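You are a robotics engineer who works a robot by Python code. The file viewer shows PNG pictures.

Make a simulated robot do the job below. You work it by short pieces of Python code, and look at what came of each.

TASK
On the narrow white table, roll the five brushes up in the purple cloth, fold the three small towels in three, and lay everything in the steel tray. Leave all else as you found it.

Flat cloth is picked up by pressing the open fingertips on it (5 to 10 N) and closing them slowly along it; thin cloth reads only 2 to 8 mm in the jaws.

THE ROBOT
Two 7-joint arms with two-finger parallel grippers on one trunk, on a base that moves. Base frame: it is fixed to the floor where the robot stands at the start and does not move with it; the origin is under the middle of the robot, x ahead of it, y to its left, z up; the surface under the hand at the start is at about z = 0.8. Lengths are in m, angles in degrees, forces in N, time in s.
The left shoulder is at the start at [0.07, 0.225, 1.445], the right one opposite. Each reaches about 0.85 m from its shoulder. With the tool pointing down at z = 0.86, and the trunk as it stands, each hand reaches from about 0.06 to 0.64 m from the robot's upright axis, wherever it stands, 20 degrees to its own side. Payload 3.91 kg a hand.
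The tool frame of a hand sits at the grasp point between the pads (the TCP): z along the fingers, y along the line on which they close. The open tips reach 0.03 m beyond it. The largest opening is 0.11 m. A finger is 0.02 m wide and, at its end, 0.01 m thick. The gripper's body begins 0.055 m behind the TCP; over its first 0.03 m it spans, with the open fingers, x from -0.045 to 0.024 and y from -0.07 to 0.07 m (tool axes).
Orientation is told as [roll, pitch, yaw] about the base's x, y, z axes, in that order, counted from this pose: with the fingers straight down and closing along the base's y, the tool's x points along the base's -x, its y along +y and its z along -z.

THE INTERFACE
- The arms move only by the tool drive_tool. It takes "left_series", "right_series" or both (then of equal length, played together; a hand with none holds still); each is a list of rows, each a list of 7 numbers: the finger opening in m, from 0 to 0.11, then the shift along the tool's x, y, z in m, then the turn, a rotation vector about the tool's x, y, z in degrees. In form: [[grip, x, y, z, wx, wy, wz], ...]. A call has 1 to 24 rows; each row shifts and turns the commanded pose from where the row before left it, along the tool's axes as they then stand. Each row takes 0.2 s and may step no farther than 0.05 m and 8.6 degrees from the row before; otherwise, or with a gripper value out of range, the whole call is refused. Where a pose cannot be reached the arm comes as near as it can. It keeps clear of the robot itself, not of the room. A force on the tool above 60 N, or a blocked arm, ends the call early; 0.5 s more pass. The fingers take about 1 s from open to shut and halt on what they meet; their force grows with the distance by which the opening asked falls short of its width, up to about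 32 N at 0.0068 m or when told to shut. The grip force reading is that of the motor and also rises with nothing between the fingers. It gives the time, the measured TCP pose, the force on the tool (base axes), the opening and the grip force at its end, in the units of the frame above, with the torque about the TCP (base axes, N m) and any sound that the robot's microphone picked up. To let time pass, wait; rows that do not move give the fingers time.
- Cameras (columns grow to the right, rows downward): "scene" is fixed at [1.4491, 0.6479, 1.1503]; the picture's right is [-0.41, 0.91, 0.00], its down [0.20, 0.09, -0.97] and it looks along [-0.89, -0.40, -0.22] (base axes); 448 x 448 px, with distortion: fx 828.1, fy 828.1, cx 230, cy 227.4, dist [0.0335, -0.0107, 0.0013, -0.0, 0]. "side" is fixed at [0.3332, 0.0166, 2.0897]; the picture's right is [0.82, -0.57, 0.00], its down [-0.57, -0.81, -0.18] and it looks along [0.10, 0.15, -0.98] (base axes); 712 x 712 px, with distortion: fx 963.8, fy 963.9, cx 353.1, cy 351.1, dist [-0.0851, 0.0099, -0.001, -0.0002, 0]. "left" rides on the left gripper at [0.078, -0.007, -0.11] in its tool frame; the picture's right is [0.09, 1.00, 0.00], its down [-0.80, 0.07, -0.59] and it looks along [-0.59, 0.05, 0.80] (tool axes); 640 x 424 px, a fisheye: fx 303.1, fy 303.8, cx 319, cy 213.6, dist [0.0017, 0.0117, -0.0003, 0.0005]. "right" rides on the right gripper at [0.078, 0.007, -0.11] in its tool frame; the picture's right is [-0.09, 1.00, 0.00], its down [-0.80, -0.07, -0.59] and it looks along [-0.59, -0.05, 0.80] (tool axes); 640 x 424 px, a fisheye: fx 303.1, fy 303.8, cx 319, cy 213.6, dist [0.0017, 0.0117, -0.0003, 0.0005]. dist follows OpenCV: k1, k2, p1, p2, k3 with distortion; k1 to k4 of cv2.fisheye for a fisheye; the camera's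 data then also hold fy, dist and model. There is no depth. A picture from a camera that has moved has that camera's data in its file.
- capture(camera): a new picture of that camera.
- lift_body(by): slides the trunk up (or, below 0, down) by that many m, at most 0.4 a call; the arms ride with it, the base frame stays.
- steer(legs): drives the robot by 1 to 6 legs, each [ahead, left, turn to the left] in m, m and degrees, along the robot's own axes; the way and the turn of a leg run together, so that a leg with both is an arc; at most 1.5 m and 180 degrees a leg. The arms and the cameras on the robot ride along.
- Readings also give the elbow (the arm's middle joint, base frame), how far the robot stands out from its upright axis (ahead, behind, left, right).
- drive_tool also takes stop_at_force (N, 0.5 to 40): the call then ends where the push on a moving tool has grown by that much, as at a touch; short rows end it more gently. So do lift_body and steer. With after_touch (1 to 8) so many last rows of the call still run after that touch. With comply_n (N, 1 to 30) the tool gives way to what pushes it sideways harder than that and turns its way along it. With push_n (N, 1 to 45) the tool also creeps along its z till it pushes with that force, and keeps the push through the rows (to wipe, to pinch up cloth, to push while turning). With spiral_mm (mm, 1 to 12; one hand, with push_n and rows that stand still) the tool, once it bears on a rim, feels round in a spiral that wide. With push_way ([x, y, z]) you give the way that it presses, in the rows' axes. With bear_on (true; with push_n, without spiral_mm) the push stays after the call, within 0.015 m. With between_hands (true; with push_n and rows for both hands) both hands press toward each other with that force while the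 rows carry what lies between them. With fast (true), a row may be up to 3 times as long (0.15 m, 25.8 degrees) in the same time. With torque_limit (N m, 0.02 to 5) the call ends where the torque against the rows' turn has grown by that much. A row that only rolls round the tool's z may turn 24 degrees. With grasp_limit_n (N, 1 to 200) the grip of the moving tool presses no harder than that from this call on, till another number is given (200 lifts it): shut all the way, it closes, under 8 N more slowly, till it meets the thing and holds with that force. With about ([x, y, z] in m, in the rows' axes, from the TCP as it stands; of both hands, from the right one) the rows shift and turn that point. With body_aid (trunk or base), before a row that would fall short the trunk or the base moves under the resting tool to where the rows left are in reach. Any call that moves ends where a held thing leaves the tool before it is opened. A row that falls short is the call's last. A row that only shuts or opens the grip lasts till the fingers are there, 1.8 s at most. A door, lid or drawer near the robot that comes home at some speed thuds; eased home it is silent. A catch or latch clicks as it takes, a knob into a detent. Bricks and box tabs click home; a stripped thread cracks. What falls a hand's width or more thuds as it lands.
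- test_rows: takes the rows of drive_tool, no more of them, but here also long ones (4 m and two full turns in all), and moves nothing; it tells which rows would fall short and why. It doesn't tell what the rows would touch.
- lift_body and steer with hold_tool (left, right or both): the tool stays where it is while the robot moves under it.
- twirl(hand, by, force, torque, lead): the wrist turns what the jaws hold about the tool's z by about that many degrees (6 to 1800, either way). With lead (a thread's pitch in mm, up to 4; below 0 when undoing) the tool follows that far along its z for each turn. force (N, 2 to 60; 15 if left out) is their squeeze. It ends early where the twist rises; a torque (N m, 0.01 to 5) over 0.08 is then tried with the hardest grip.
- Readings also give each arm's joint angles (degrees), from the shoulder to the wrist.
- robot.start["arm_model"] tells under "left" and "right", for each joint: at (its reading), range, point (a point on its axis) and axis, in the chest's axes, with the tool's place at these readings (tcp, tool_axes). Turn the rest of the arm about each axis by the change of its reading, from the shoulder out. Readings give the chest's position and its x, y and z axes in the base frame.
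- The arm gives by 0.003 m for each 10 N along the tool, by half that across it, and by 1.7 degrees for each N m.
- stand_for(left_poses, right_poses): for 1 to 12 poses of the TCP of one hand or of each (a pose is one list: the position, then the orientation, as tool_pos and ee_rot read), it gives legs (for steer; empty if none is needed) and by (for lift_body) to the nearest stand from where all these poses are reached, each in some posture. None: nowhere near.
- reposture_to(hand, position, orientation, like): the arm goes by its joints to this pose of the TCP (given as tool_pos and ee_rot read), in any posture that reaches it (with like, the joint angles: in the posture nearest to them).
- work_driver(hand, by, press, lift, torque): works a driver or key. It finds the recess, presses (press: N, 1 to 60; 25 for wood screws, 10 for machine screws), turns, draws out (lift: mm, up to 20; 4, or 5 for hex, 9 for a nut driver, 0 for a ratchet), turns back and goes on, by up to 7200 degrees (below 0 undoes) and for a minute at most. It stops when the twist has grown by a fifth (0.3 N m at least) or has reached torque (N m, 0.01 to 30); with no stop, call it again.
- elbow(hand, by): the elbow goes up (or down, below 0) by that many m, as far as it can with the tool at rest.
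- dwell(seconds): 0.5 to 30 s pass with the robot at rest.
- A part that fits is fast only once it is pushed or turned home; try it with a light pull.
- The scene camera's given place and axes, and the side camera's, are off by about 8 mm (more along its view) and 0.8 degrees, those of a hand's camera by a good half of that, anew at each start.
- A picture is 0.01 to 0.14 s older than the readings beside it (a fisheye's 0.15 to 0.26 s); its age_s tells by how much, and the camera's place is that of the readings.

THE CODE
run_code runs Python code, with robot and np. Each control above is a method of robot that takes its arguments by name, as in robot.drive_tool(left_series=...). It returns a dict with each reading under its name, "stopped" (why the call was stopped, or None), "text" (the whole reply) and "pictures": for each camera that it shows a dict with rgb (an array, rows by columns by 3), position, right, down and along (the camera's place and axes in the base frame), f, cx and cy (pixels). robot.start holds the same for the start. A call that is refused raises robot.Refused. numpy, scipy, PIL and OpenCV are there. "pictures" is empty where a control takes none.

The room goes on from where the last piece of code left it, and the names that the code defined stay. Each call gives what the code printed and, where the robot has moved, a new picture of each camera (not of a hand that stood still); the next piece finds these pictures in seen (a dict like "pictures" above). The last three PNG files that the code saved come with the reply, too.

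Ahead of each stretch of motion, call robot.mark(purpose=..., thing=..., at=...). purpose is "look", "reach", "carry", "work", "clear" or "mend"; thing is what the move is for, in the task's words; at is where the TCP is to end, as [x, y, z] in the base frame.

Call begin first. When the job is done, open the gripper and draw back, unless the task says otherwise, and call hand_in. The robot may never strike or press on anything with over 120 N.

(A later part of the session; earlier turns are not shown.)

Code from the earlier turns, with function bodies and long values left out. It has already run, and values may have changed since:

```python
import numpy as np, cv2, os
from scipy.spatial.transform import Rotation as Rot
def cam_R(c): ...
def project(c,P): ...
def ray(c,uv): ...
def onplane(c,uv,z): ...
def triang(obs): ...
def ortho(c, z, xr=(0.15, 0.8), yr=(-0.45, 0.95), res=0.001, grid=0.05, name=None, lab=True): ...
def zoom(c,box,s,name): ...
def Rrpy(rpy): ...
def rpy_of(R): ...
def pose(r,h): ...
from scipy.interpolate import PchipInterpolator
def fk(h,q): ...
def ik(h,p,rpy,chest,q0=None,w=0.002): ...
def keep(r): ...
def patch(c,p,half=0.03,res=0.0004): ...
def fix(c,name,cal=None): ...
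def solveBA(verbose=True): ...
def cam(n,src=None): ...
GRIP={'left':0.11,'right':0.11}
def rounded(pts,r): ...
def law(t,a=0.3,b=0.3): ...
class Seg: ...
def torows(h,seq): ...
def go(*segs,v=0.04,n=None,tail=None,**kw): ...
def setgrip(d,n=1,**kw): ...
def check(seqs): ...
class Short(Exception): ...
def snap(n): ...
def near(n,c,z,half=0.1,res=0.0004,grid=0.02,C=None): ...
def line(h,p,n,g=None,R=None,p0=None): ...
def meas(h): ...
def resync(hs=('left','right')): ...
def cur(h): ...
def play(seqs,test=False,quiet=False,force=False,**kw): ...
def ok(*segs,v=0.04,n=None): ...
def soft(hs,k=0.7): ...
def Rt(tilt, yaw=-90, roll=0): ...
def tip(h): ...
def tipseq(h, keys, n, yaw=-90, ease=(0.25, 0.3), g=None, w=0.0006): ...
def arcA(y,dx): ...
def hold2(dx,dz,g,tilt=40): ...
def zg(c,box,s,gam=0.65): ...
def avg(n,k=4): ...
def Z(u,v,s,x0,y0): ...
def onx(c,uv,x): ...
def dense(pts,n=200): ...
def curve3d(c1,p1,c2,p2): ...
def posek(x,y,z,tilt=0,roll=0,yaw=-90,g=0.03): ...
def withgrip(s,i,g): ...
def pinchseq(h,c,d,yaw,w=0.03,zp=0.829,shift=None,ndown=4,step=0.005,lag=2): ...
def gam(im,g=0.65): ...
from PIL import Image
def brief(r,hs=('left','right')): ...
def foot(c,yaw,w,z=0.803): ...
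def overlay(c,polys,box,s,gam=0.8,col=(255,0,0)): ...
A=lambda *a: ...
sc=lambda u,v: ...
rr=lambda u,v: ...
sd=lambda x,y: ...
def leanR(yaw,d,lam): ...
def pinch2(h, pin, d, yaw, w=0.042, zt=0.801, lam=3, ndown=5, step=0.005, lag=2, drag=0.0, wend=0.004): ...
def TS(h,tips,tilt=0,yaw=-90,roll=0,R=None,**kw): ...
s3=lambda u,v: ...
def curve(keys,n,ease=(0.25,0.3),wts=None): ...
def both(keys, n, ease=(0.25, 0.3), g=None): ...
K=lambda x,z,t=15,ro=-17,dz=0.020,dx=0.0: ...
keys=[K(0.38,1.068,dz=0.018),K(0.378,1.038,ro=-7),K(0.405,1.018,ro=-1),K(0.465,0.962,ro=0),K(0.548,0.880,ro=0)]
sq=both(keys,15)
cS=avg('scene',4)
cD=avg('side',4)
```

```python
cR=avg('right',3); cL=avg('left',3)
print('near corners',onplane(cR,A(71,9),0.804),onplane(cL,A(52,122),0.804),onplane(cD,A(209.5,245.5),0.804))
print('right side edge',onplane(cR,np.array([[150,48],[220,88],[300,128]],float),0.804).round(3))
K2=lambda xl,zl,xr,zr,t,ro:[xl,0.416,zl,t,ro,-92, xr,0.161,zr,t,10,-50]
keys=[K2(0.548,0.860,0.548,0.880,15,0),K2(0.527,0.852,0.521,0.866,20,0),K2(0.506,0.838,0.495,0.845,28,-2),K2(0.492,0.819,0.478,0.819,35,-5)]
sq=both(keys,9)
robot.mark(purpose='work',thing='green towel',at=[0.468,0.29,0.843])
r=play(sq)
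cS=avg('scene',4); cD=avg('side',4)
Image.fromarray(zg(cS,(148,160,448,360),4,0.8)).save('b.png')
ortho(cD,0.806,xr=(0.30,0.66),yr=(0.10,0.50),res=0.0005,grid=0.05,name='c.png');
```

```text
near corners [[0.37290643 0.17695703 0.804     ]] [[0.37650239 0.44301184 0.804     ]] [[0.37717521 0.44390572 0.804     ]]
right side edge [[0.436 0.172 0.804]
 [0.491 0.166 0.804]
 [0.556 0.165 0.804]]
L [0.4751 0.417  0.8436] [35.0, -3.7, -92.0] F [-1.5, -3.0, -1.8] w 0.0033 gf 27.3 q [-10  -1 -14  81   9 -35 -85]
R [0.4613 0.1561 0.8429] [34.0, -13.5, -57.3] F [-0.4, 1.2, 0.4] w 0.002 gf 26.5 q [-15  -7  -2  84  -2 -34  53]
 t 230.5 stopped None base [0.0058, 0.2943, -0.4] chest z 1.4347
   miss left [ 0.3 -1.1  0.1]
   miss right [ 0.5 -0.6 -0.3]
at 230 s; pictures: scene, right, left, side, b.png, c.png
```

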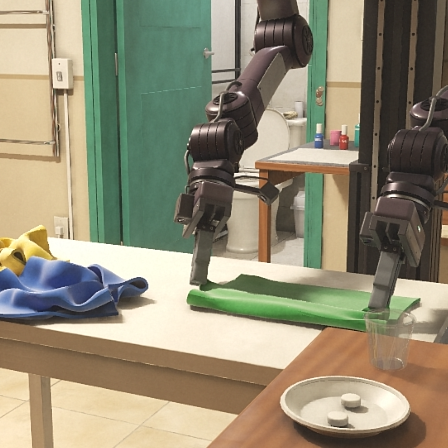

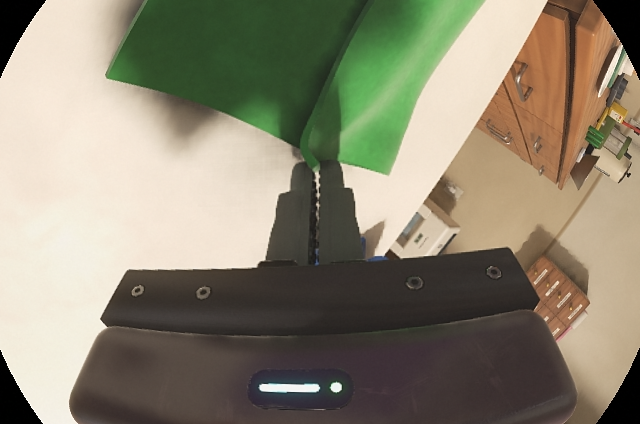

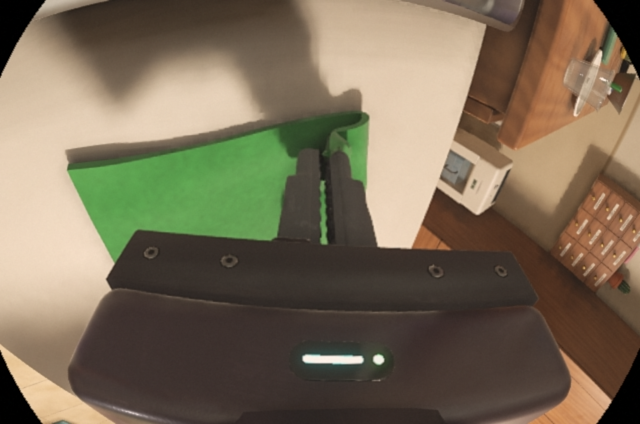

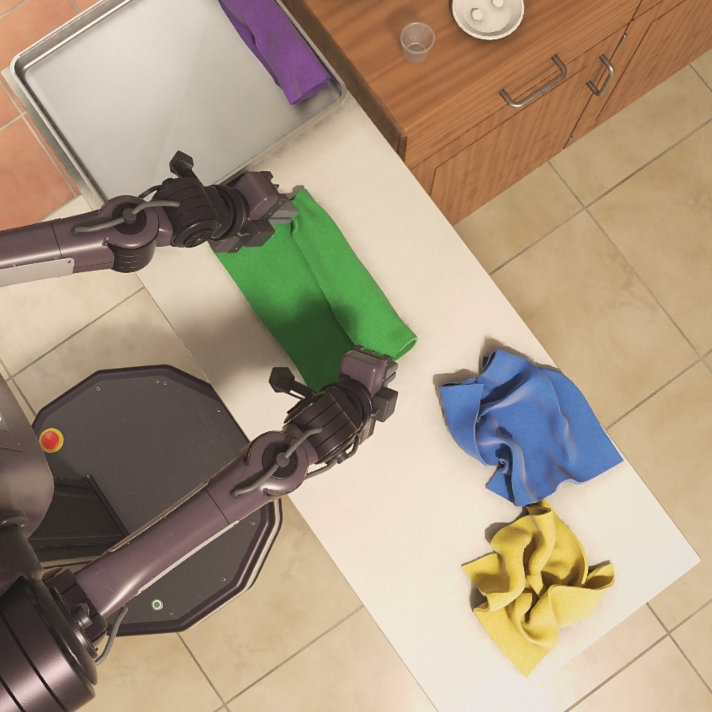

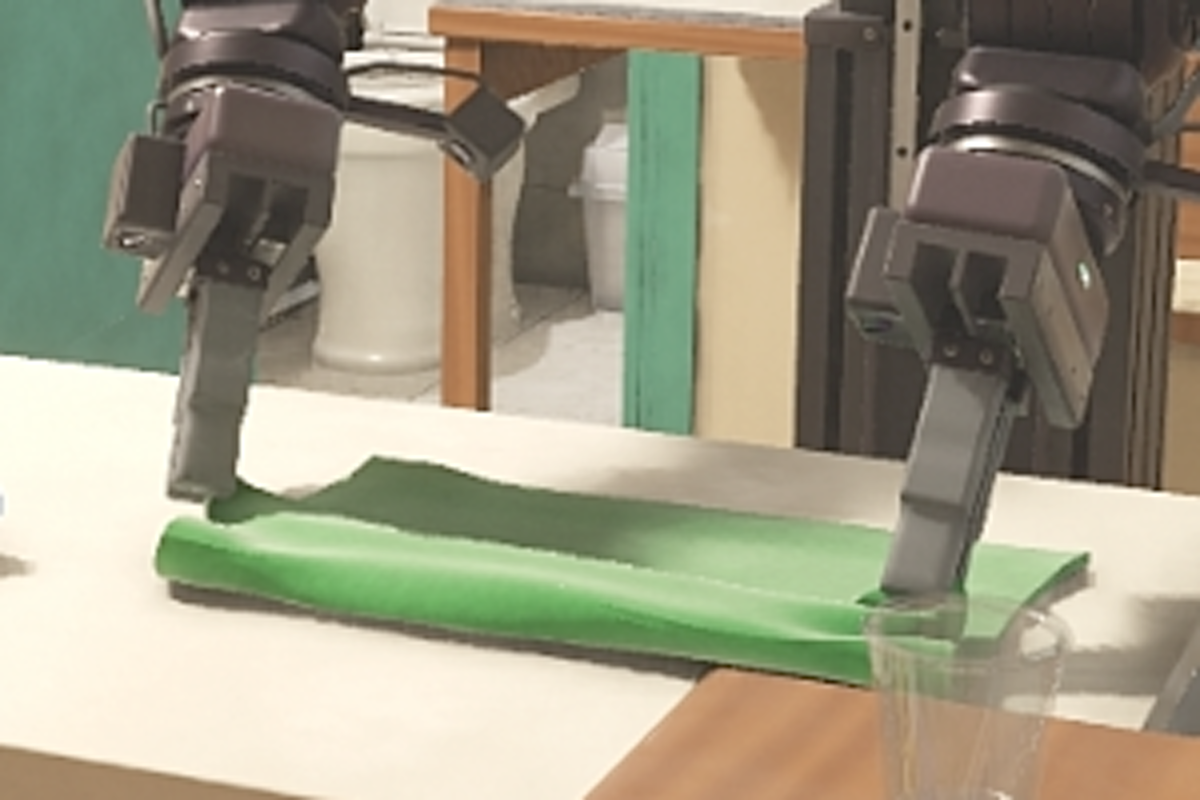

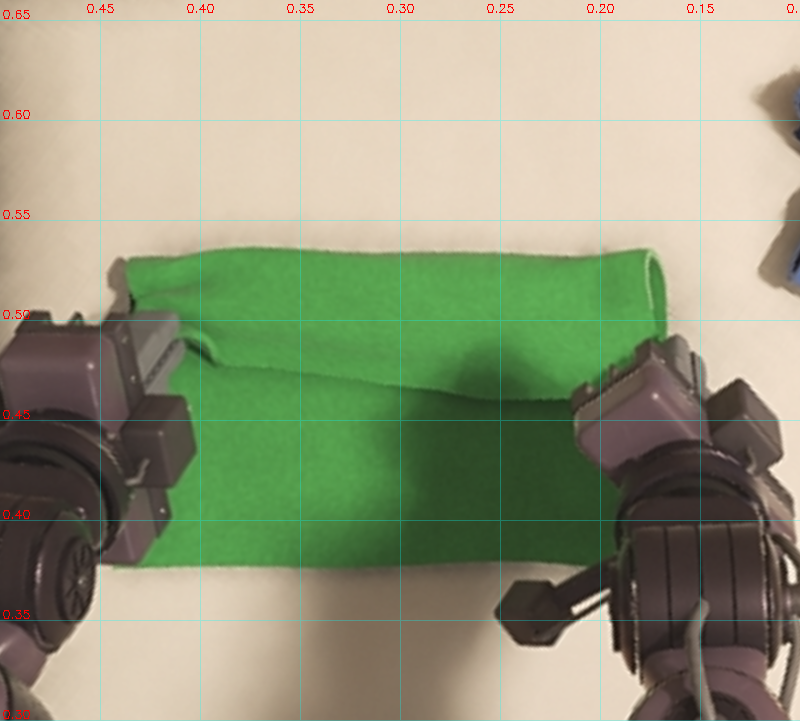

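```python
robot.mark(purpose='clear',thing='green towel',at=[0.39,0.305,0.865])
sq=both([K2(0.492,0.819,0.478,0.819,35,-5),K2(0.491,0.820,0.485,0.820,35,-5)],1)
for h in sq: sq[h].append((sq[h][-1][0],sq[h][-1][1],0.02))
play(sq,quiet=True)
robot.mark(purpose='reach',thing='green towel near corners',at=[0.39,0.305,0.865])
dL=np.array([.7071,-.7071]); dR=np.array([.7071,.7071])
cl=np.array([0.3768,0.4435])+0.013*dL; cr=np.array([0.373,0.176])+0.013*dR
pl,_=cur('left'); pr,_=cur('right')
sL=Seg('left',[pl+[-0.025,0.004,0.028],np.r_[cl,0.868]],rpy=[0,0,-135],grip=0.042,rot=(0.2,1),r=0.03,gat=0.15)
sR=Seg('right',[pr+[-0.022,-0.004,0.028],np.r_[cr,0.868]],rpy=[0,0,-45],grip=0.042,rot=(0.2,1),r=0.03,gat=0.15)
r=go(sL,sR,v=0.025)
cS=avg('scene',4); cD=avg('side',4); cL=avg('left',4); cR=avg('right',4)
Image.fromarray(zg(cS,(148,160,448,360),4,0.8)).save('b.png')
ortho(cD,0.806,xr=(0.30,0.66),yr=(0.10,0.50),res=0.0005,grid=0.05,name='c.png');
```

```text
L [0.3858 0.4347 0.8683] [0.3, 0.2, -135.1] F [-0.9, 0.7, -1.6] w 0.0423 gf 0.1 q [  -9    6  -14   91  -18  -80 -102]
R [0.3822 0.1837 0.8679] [0.0, 0.1, -44.9] F [-0.5, -1.3, 1.1] w 0.042 gf 0.0 q [ -9   0 -21  90  16 -80  49]
 t 234.0 stopped None base [0.0058, 0.2943, -0.4] chest z 1.4347
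   miss left [-0.2  0.4  0.3]
   miss right [ 0.  -1.5 -0.1]
at 234 s; pictures: scene, right, left, side, b.png, c.png
```

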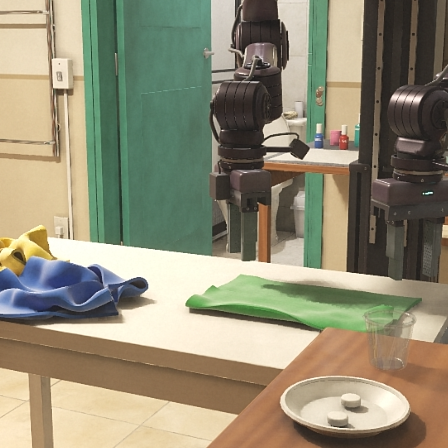

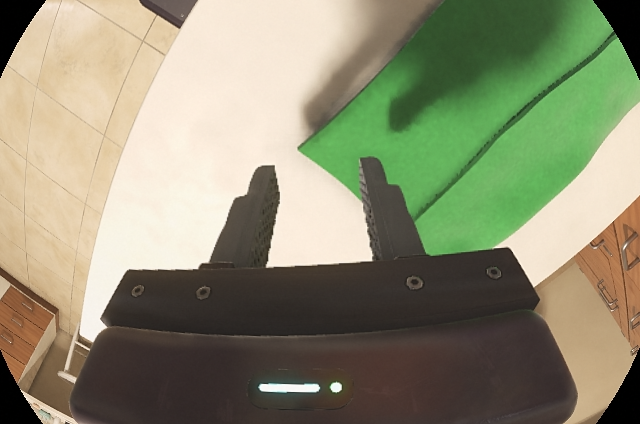

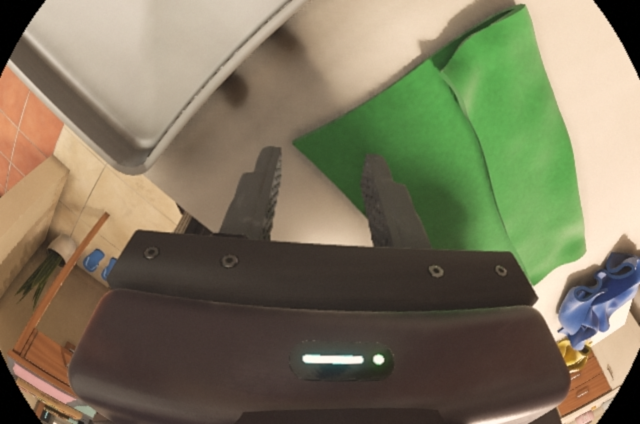

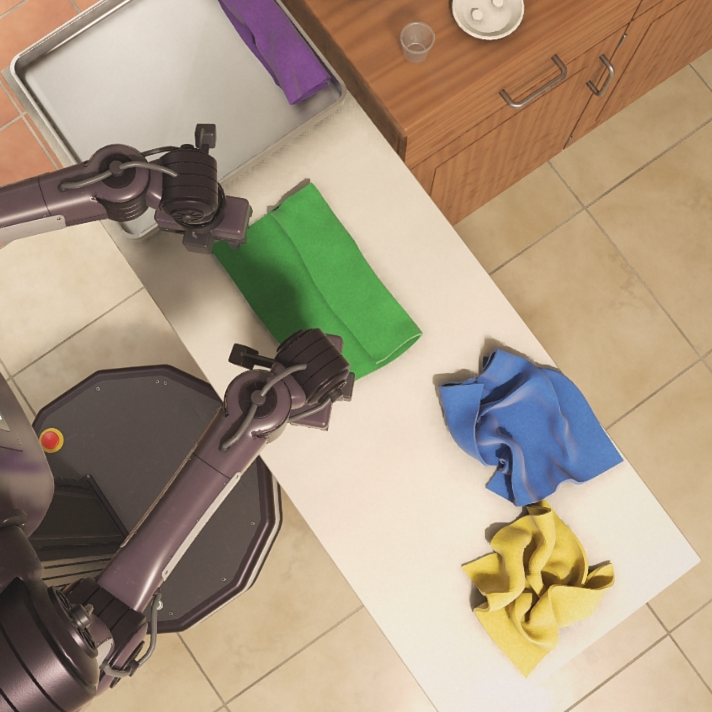

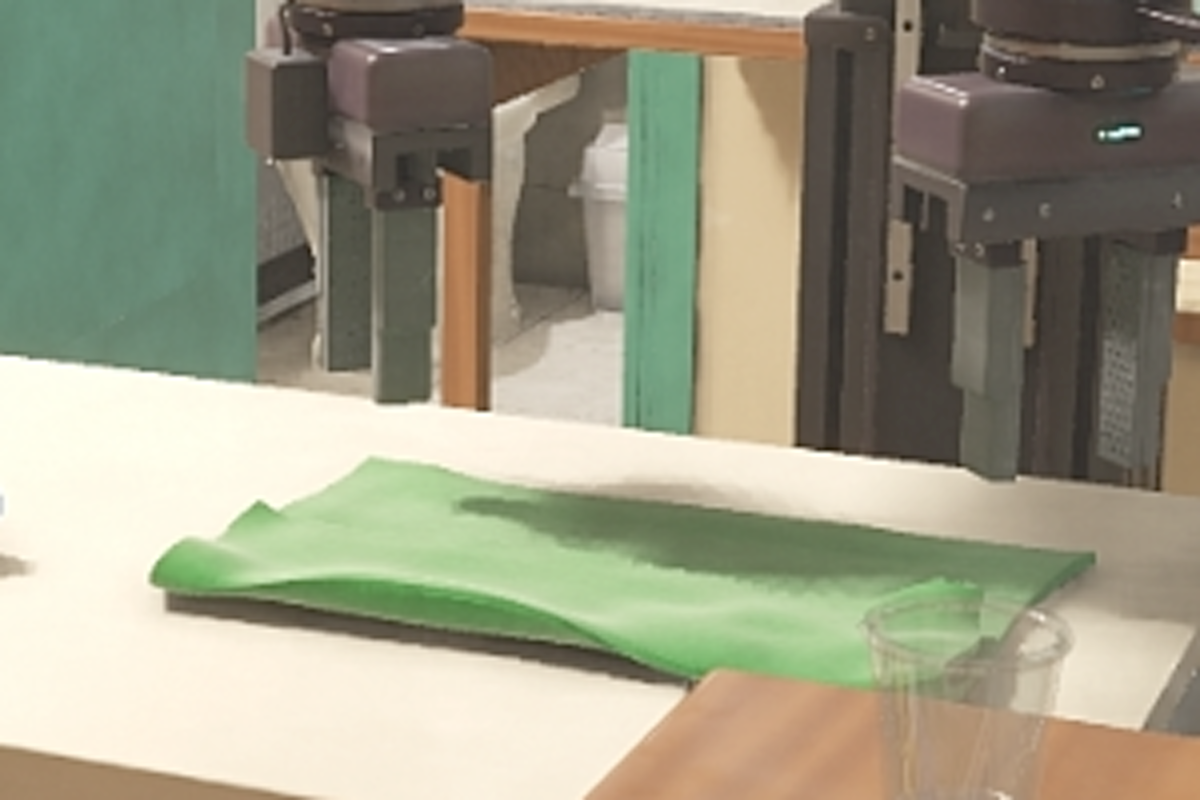

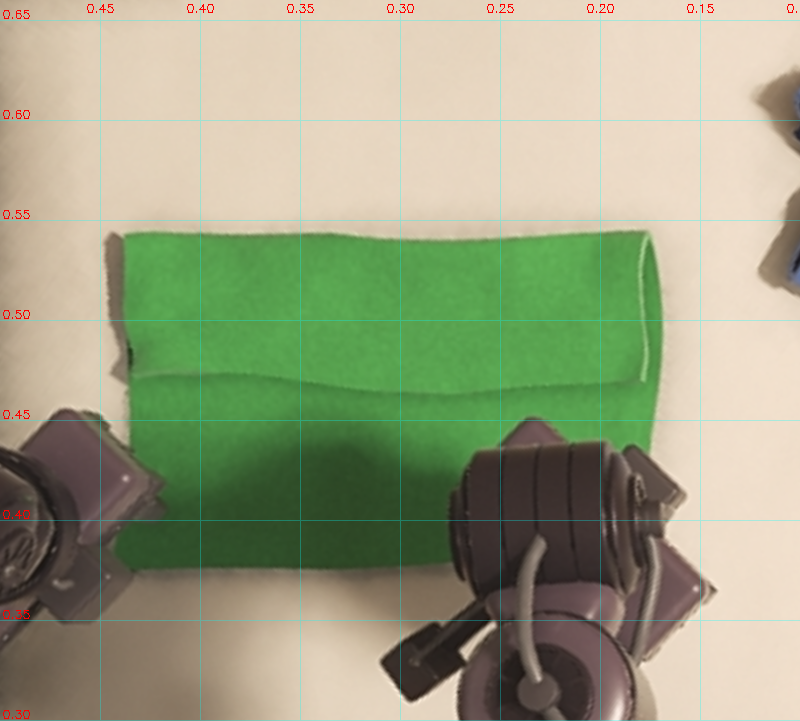

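```python
def corner(c,uv,col,z=0.804,rad=14):
    # the most outstanding pixel of the coloured cloth near uv, refined by an enlarged mask
    return onplane(c,A(*uv),z)[0][:2]
tR=corner(cR,(297.5,149),'g'); tL=corner(cL,(292.5,142.5),'g'); print(tL,tR)
pinL=tL+0.034*dL; pinR=tR+0.034*dR
sq={'left':pinch2('left',pinL,dL,-135,w=0.042,zt=0.8008,lam=4,ndown=4),'right':pinch2('right',pinR,dR,-45,w=0.042,zt=0.8008,lam=4,ndown=4)}
robot.mark(purpose='reach',thing='green towel near corners',at=[*pinL,0.831])
r=play(sq)
cL=avg('left',3); cR=avg('right',3)
Image.fromarray(np.hstack([zg(cL,(240,60,420,240),4,0.7),zg(cR,(230,70,410,250),4,0.7)])).save('a.png')
Image.fromarray(zg(avg('scene',4),(148,160,448,360),4,0.8)).save('b.png')
```

```text
[0.37101241 0.44582748] [0.371403   0.17580666]
L [0.392  0.4247 0.8332] [4.1, 0.1, -134.8] F [-3.4, 1.9, 3.6] w 0.0026 gf 31.9 q [  -7    5  -16   83  -15  -71 -104]
R [0.3928 0.1962 0.8332] [4.2, -0.2, -44.8] F [-0.4, -4.2, 8.5] w 0.0042 gf 23.9 q [ -8  -4 -17  82  13 -71  48]
 t 239.1 stopped None base [0.0057, 0.2943, -0.4] chest z 1.4347
   miss left [-0.2  0.   2.6]
   miss right [ 0.2 -0.8  2.6]
at 239 s; pictures: scene, right, left, side, a.png, b.png
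```

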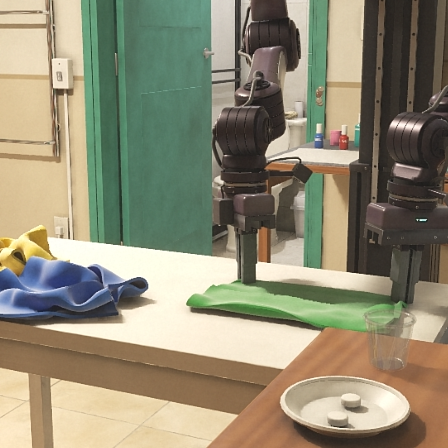

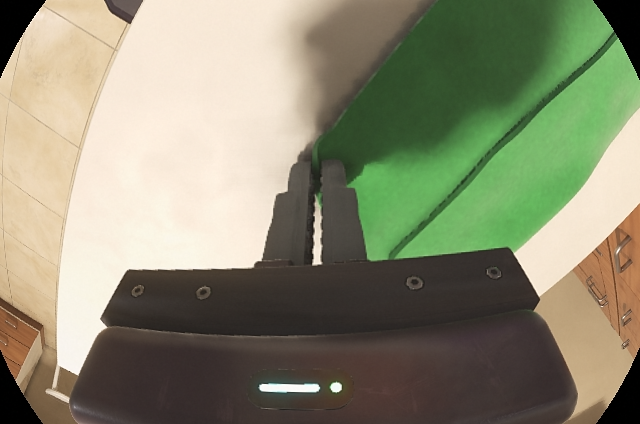

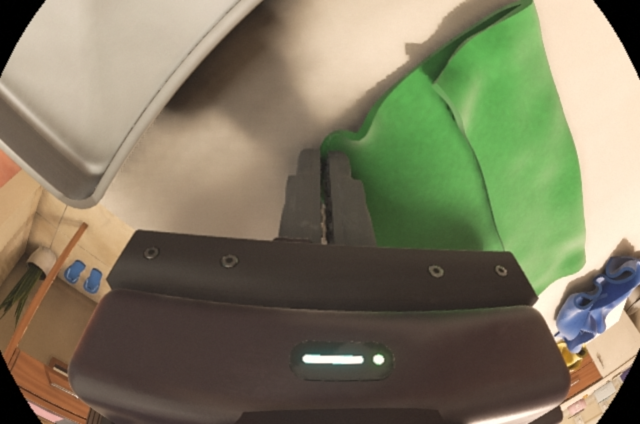

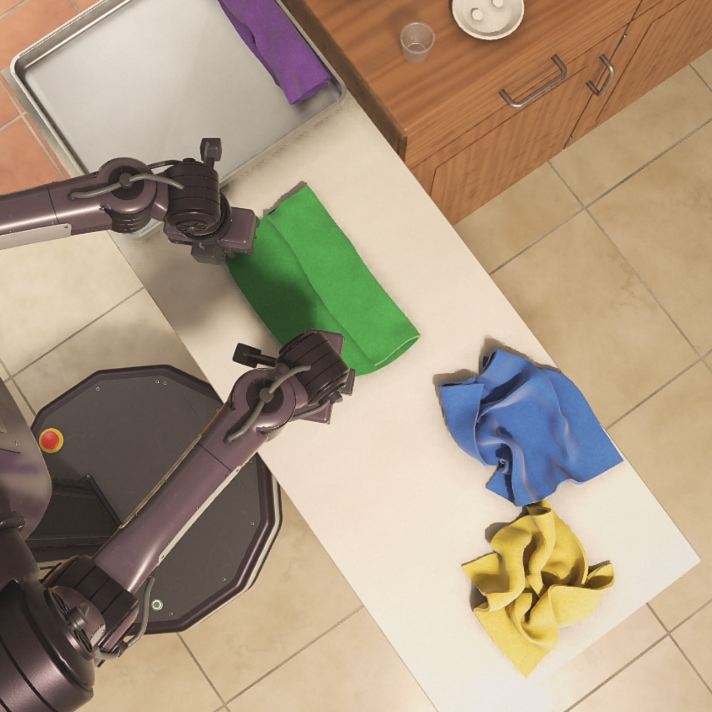

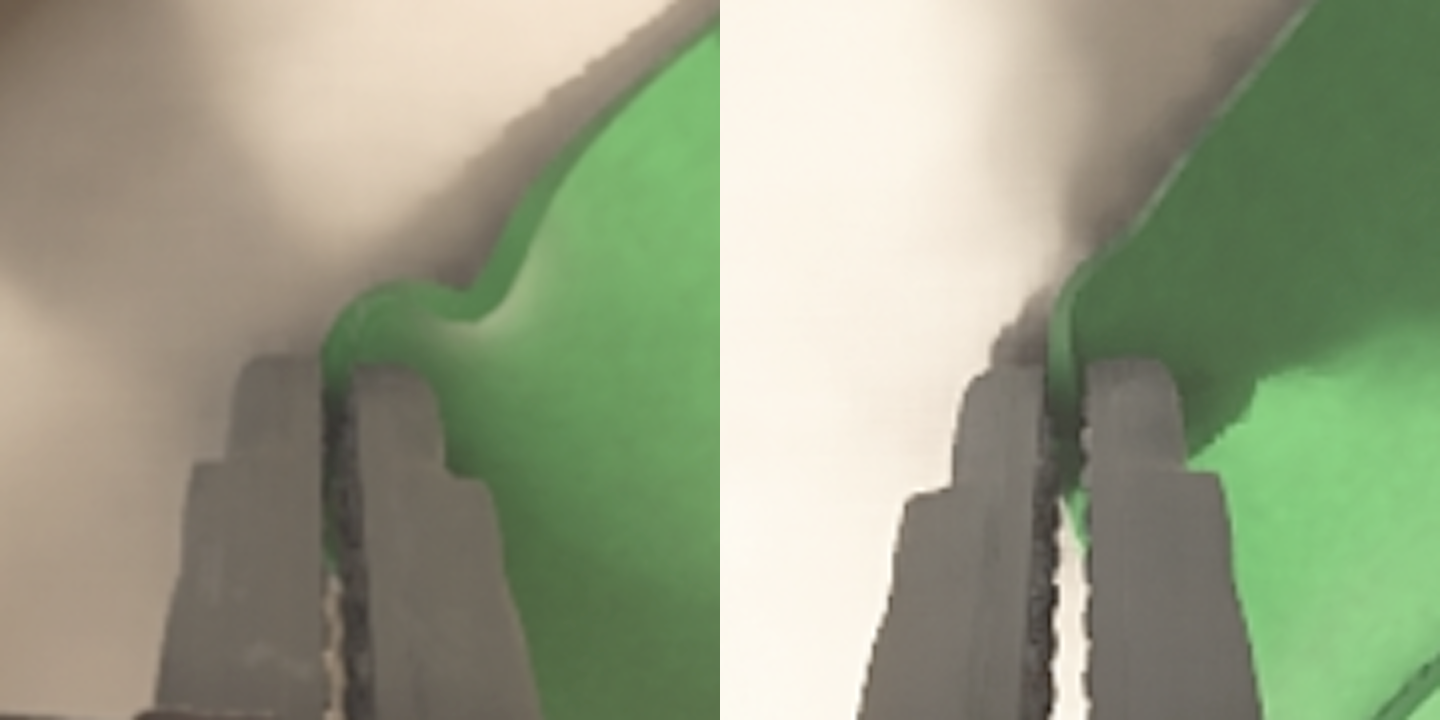

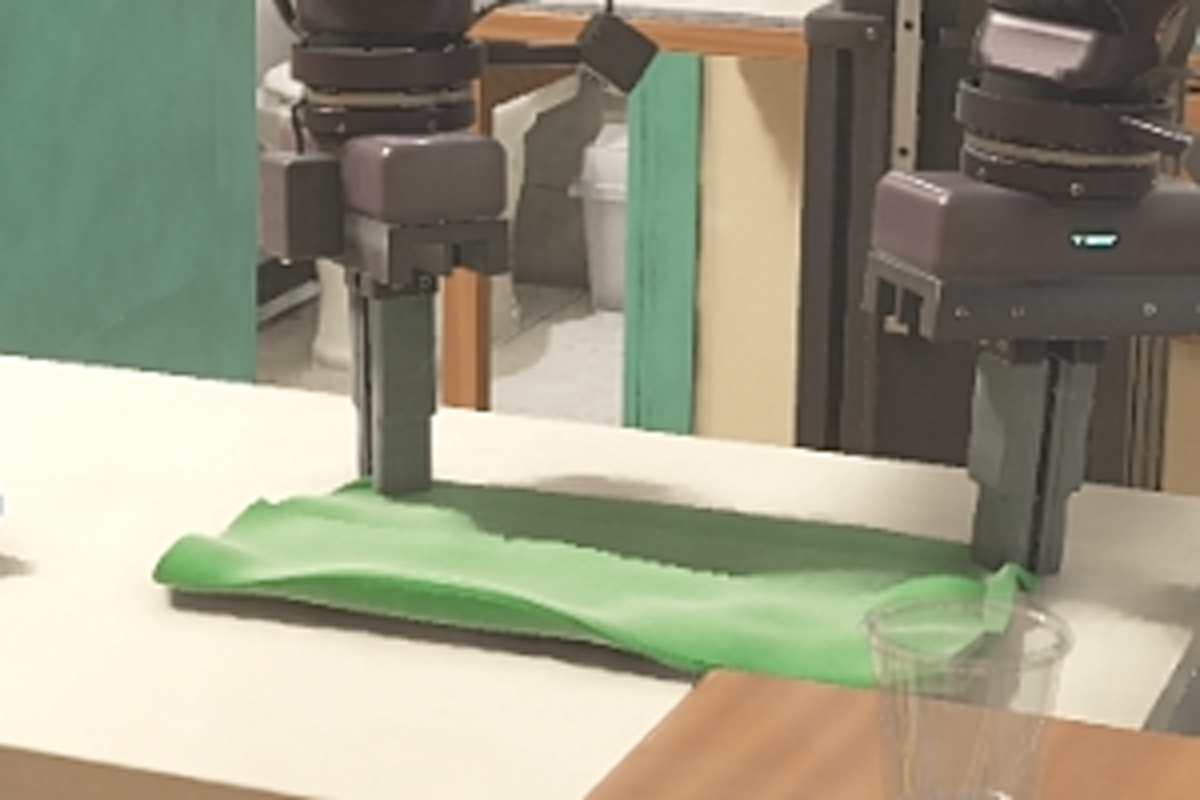

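```python
def state(h):
    # fingertip middle, tilt, roll, yaw of the commanded pose
    p,e=cur(h); R=Rrpy(e); z=R[:,2]
    tilt=np.degrees(np.arcsin(z[0])); roll=np.degrees(np.arctan2(z[1],-z[2]))
    Q=(Rot.from_euler('x',roll,degrees=True).as_matrix()@Rot.from_euler('y',-tilt,degrees=True).as_matrix()).T@R
    return list(p+0.03*z)+[tilt,roll,rpy_of(Q)[2]]
soft(['left','right'])
s0=state('left')+state('right'); print(np.round(s0,4))
def K3(x,z,t,u,dl=0.0): return [x-dl,0.4232+0.009*u,z+dl*(z>0.84),t,-3,-135+45*u, x,0.1978-0.003*u,z,t,3,-45-45*u]
keys=[s0,K3(0.403,0.829,2,0.3,0.002),K3(0.424,0.851,0,0.65,0.002),K3(0.455,0.862,-4,0.95,0.002),K3(0.488,0.852,-9,1,-0.002),K3(0.512,0.823,-14,1,-0.005)]
sq=both(keys,14,ease=(0.2,0.3))
print(check(sq))
robot.mark(purpose='work',thing='green towel',at=[0.52,0.31,0.85])
r=play(sq)
cS=avg('scene',4); cD=avg('side',4); cL=avg('left',4); cR=avg('right',4)
Image.fromarray(zg(cS,(148,160,448,360),4,0.8)).save('b.png')
ortho(cD,0.81,xr=(0.30,0.66),yr=(0.10,0.50),res=0.0005,grid=0.05,name='c.png');
```

```text
[   0.3936    0.4232    0.8025    2.8907   -2.8266 -134.9888    0.3943
    0.1979    0.8025    2.9418    2.8354  -44.8401]
every row is in reach
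L [0.5257 0.4325 0.8505] [-13.9, -2.8, -90.1] F [-1.0, -2.5, -2.3] w 0.0025 gf 32.2 q [ 30  -6  -3  39  -1 -82 -83]
R [0.5192 0.1936 0.8497] [-13.8, 3.1, -90.4] F [0.9, 1.1, 2.4] w 0.003 gf 20.4 q [ 29 -10  -5  38   5 -81  95]
 t 242.9 stopped None base [0.0057, 0.2943, -0.4] chest z 1.4346
   miss left [ 1.4 -1.2 -1.6]
   miss right [-0.1  0.3 -2.4]
at 243 s; pictures: scene, right, left, side, b.png, c.png
```

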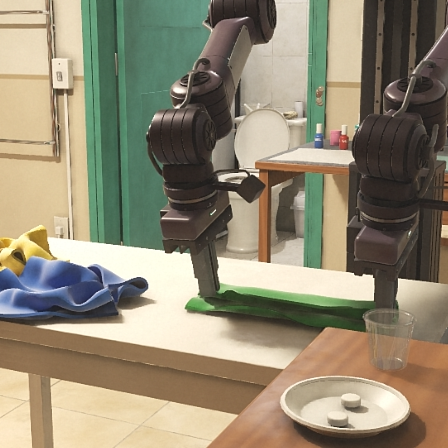

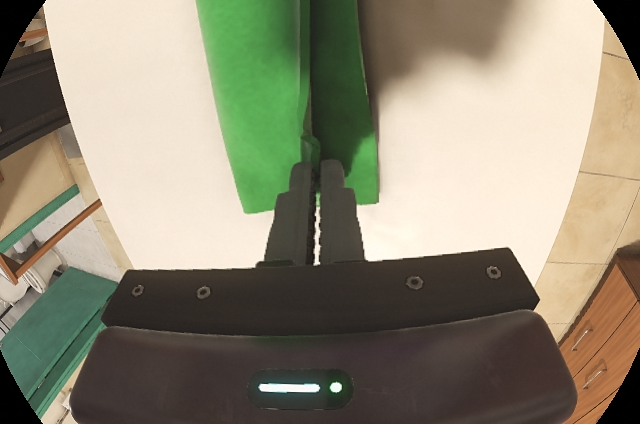

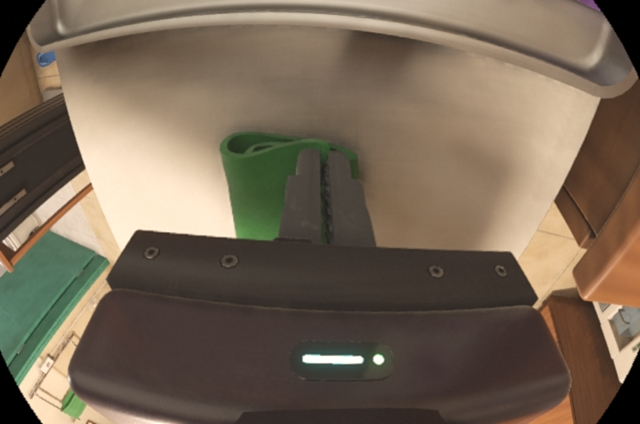

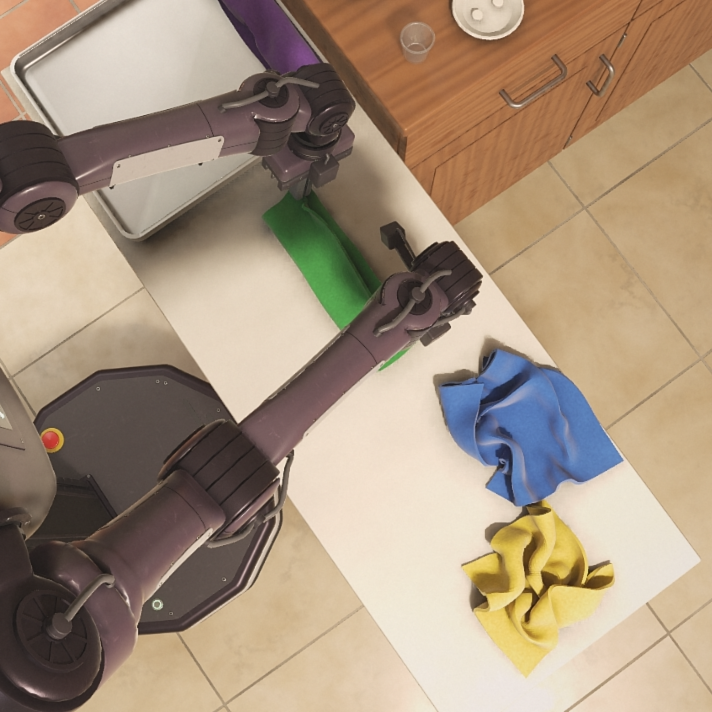

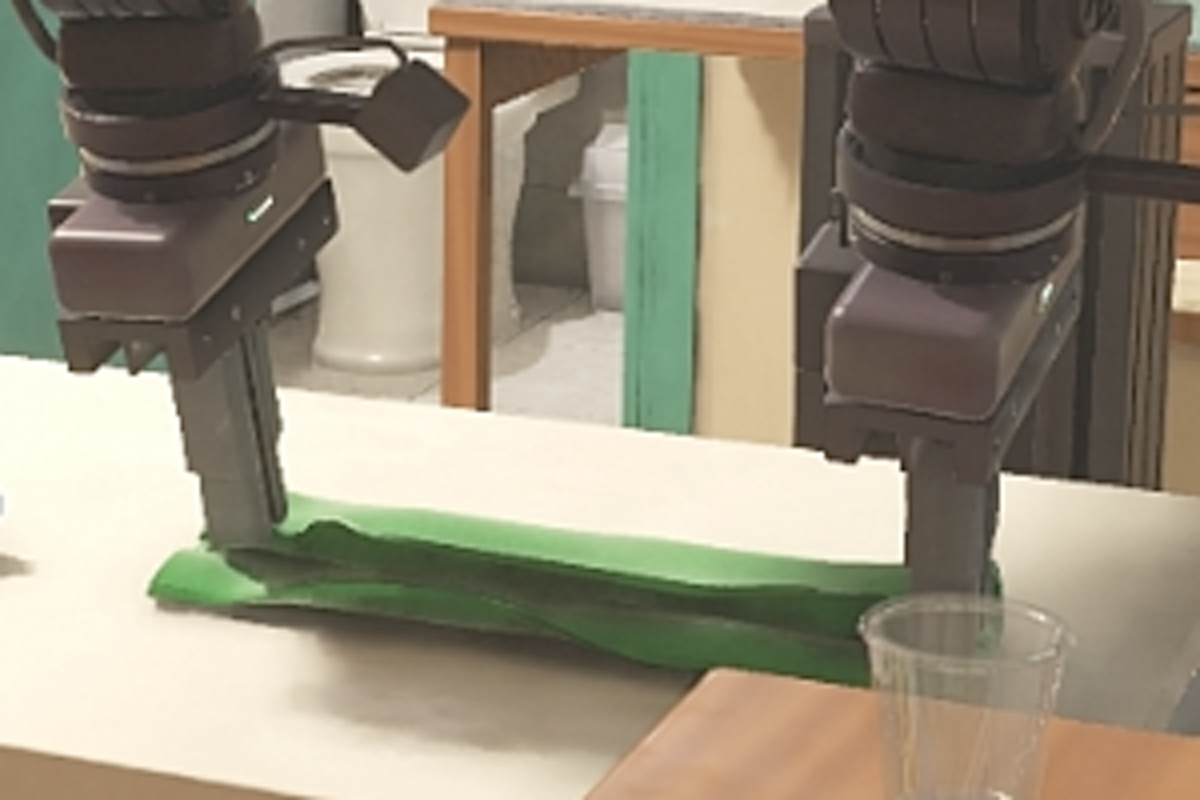

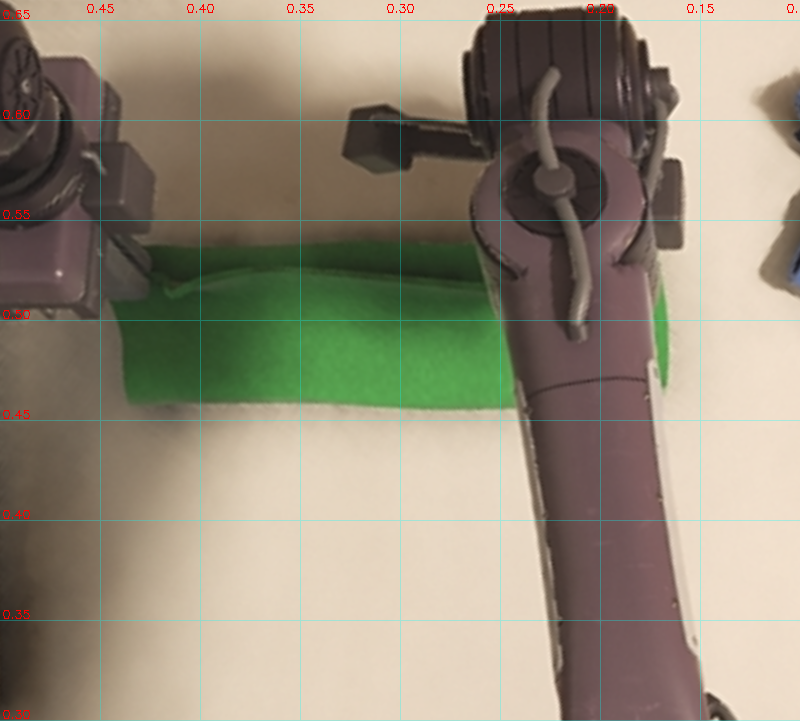

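```python
def rel(h,offs,g):
    p,e=cur(h); R=Rrpy(e); return [(p+np.array(o,float),R,g) for o in offs]
robot.mark(purpose='clear',thing='green towel',at=[0.535,0.303,0.88])
def relseq(h,ytip,g=0.046):
    s=state(h); dy=ytip-s[1]; out=[]
    for dx,dz,u in [(0.0005,0.0003,0),(0.001,0.0006,0),(0.003,0.002,0),(0.007,0.005,0),(0.011,0.013,0.05),(0.014,0.023,0.35),(0.016,0.029,0.75),(0.016,0.031,1)]:
        out.append(posek(s[0]+dx,s[1]+dy*u,s[2]+dz,tilt=s[3]+(-11-s[3])*u,roll=s[4]*(1-u),yaw=s[5],g=g))
    return out
r=play({'left':relseq('left',0.395),'right':relseq('right',0.211)})
cS=avg('scene',4); cD=avg('side',4); cL=avg('left',4); cR=avg('right',4)
Image.fromarray(zg(cS,(148,160,448,360),4,0.8)).save('b.png')
Image.fromarray(np.hstack([zg(cL,(220,0,420,260),3,0.6),zg(cR,(220,0,420,260),3,0.6)])).save('a.png')
ortho(cD,0.81,xr=(0.40,0.62),yr=(0.10,0.50),res=0.0005,grid=0.05,name='c.png');
```

```text
L [0.5396 0.394  0.8815] [-11.1, 0.0, -90.1] F [-0.4, 0.5, -1.9] w 0.0455 gf 0.1 q [ 30  -9 -10  44   2 -85 -79]
R [0.5341 0.211  0.881 ] [-11.0, 0.2, -90.2] F [0.9, -1.3, 1.7] w 0.0463 gf 0.1 q [ 29 -10 -11  44   8 -85  97]
 t 245.7 stopped None base [0.0058, 0.2943, -0.4] chest z 1.4345
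   miss left [ 0.9 -1.  -1.9]
   miss right [ 0.4  0.  -2.4]
at 246 s; pictures: scene, right, left, side, b.png, a.png, c.png
```

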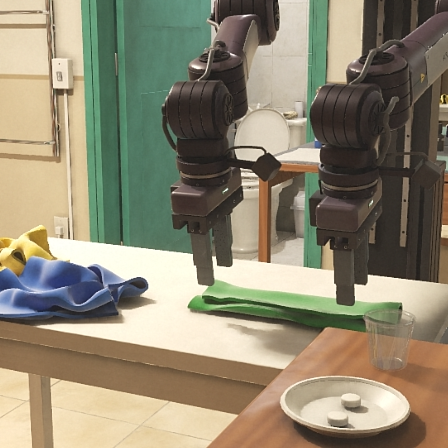

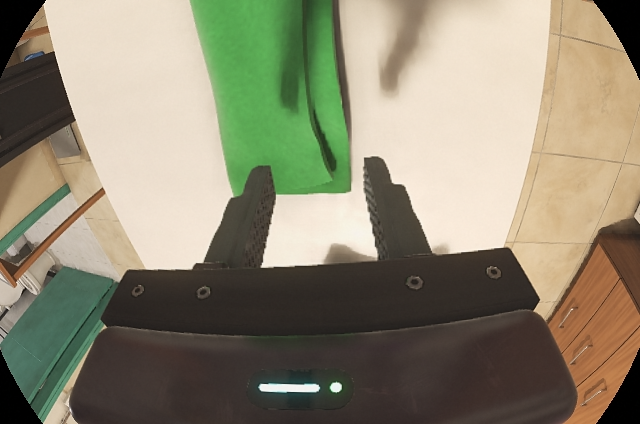

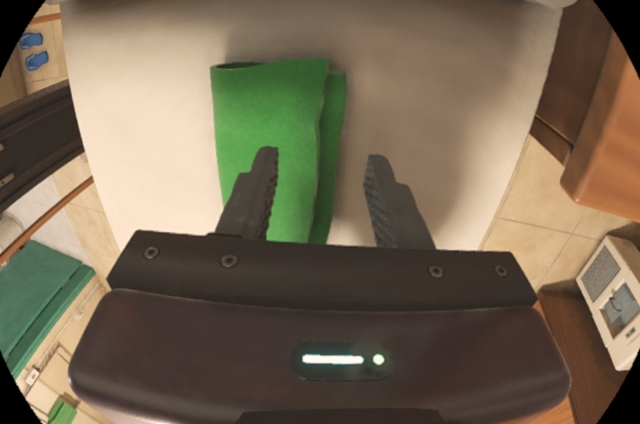

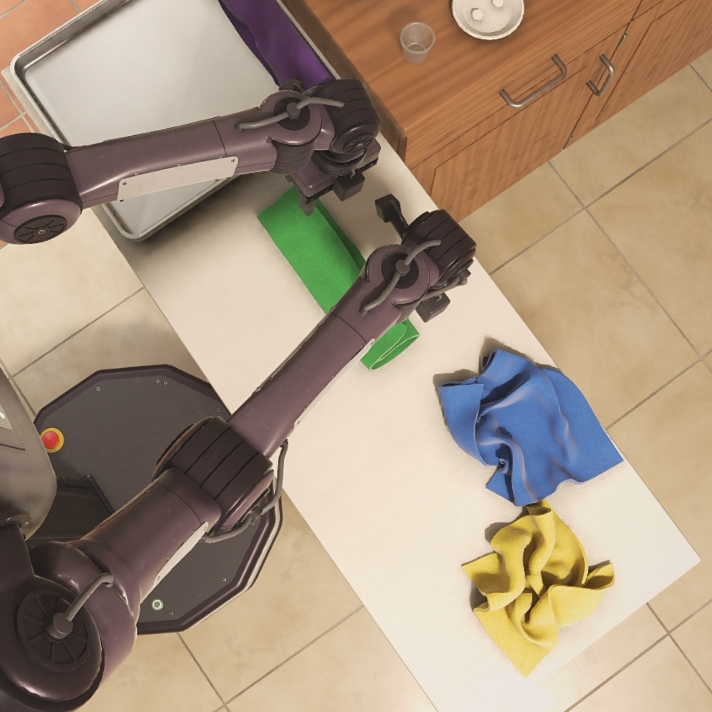

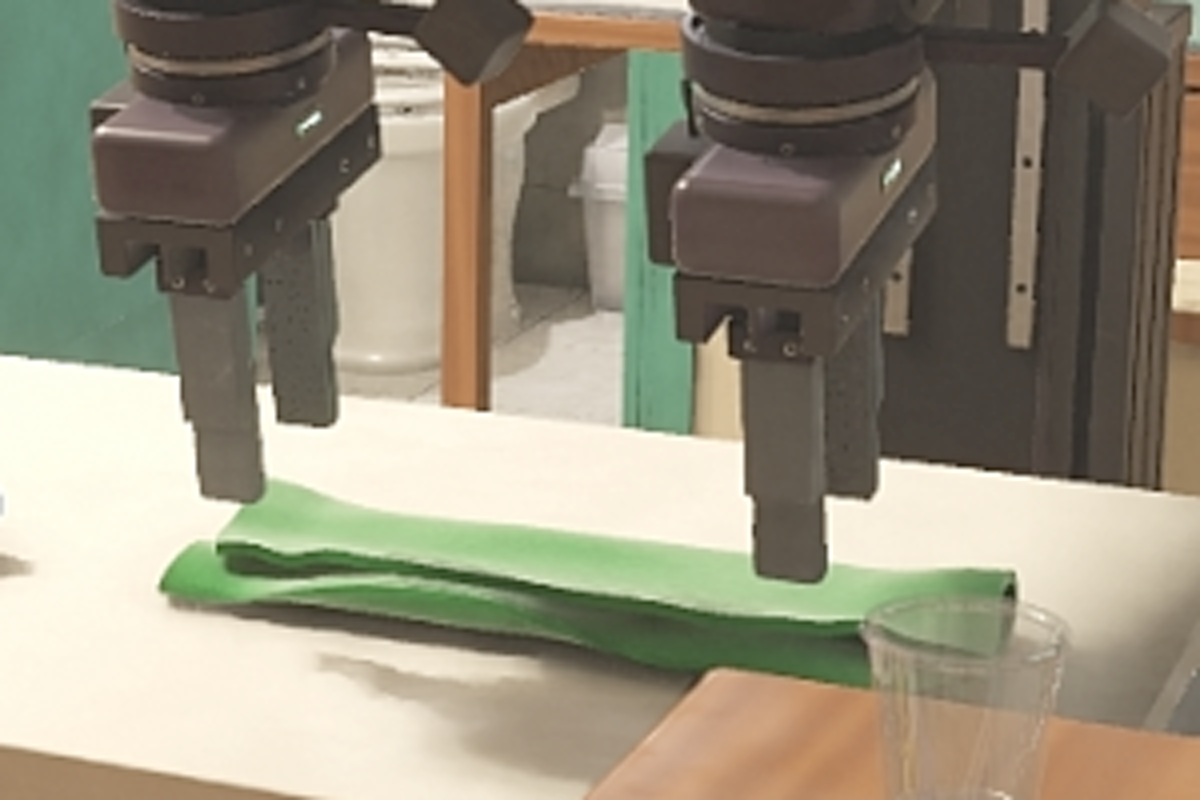

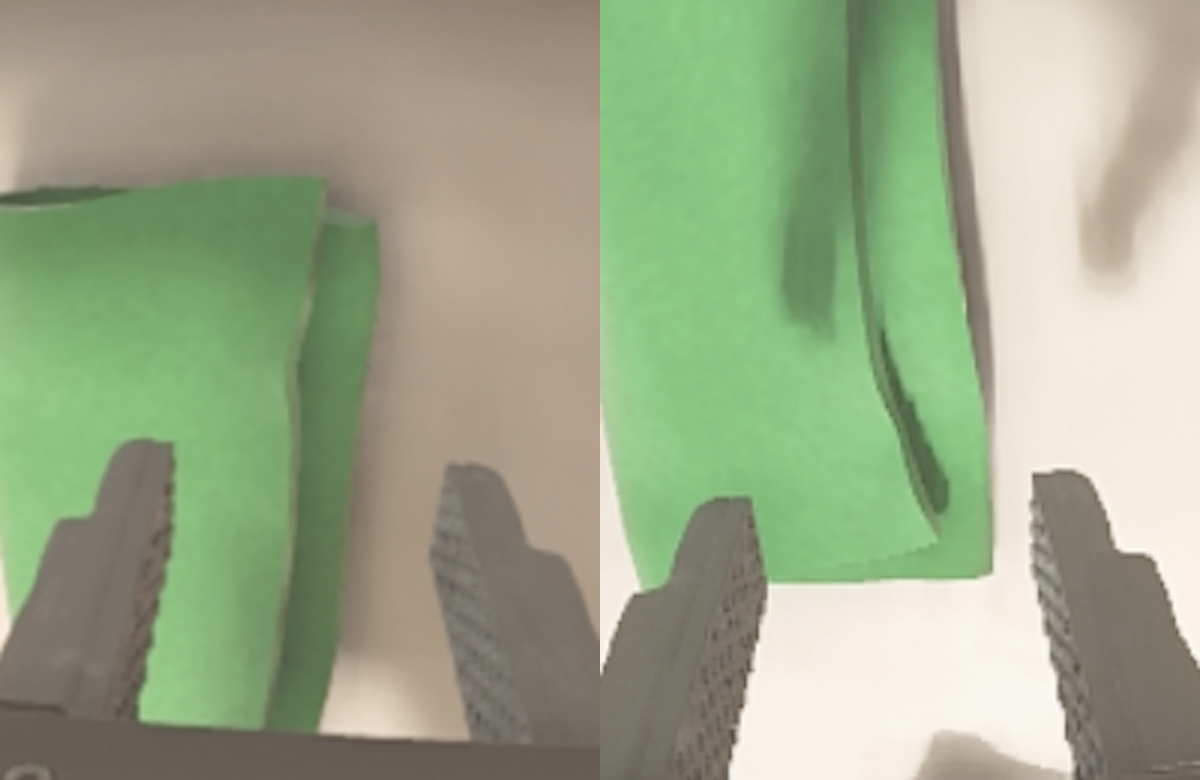

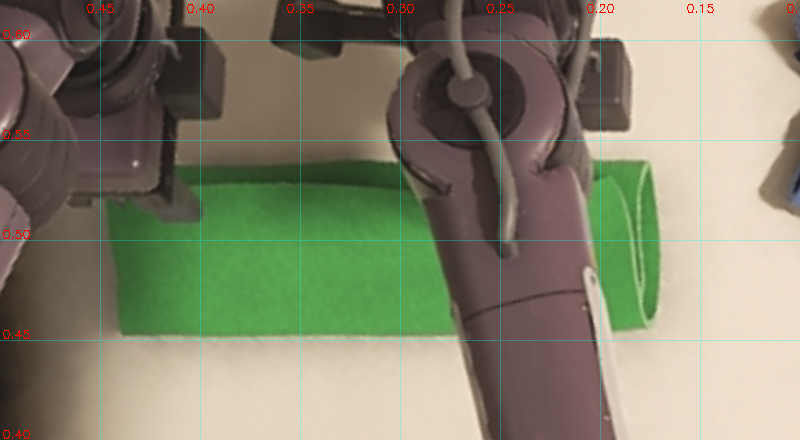

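```python
print('L nose',onplane(cL,np.array([[346,78],[341,130],[333,215]],float),0.808).round(3),'edge',onplane(cL,np.array([[328,62],[317,130],[313,210]],float),0.818).round(3))
print('R nose',onplane(cR,np.array([[333,20],[340,90],[349,150]],float),0.808).round(3),'edge',onplane(cR,np.array([[304,20],[308,100],[326,165]],float),0.818).round(3))
dm=np.array([-1.,0])
sq={'left':pinch2('left',[0.500,0.395],dm,-90,w=0.046,zt=0.8052,lam=9,ndown=4,wend=0.009),'right':pinch2('right',[0.499,0.211],dm,-90,w=0.046,zt=0.8052,lam=9,ndown=4,wend=0.009)}
robot.mark(purpose='reach',thing='folded green towel',at=[0.51,0.303,0.836])
r=play(sq)
cS=avg('scene',4); cL=avg('left',3); cR=avg('right',3)
Image.fromarray(zg(cS,(148,160,448,360),4,0.8)).save('b.png')
Image.fromarray(np.hstack([zg(cL,(200,0,400,260),3,0.6),zg(cR,(200,0,400,260),3,0.6)])).save('a.png')
```

```text
L nose [[0.536 0.434 0.808]
 [0.537 0.399 0.808]
 [0.54  0.331 0.808]] edge [[0.526 0.444 0.818]
 [0.523 0.401 0.818]
 [0.526 0.34  0.818]]
R nose [[0.535 0.288 0.808]
 [0.536 0.246 0.808]
 [0.539 0.206 0.808]] edge [[0.521 0.29  0.818]
 [0.518 0.243 0.818]
 [0.525 0.2   0.818]]
L [0.5127 0.3918 0.8374] [-8.5, -0.1, -90.1] F [3.4, -1.8, 9.3] w 0.0093 gf 20.9 q [ 25  -8 -11  43   1 -77 -78]
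R [0.5135 0.2129 0.8373] [-8.6, 0.5, -89.9] F [4.2, 0.1, 12.4] w 0.0087 gf 22.2 q [ 26 -10 -11  41   4 -76 101]
 t 249.6 stopped None base [0.0058, 0.2943, -0.4] chest z 1.4345
   miss left [ 3.6 -3.2  3.3]
   miss right [5.4 1.9 3.2]
at 250 s; pictures: scene, right, left, side, b.png, a.png
```

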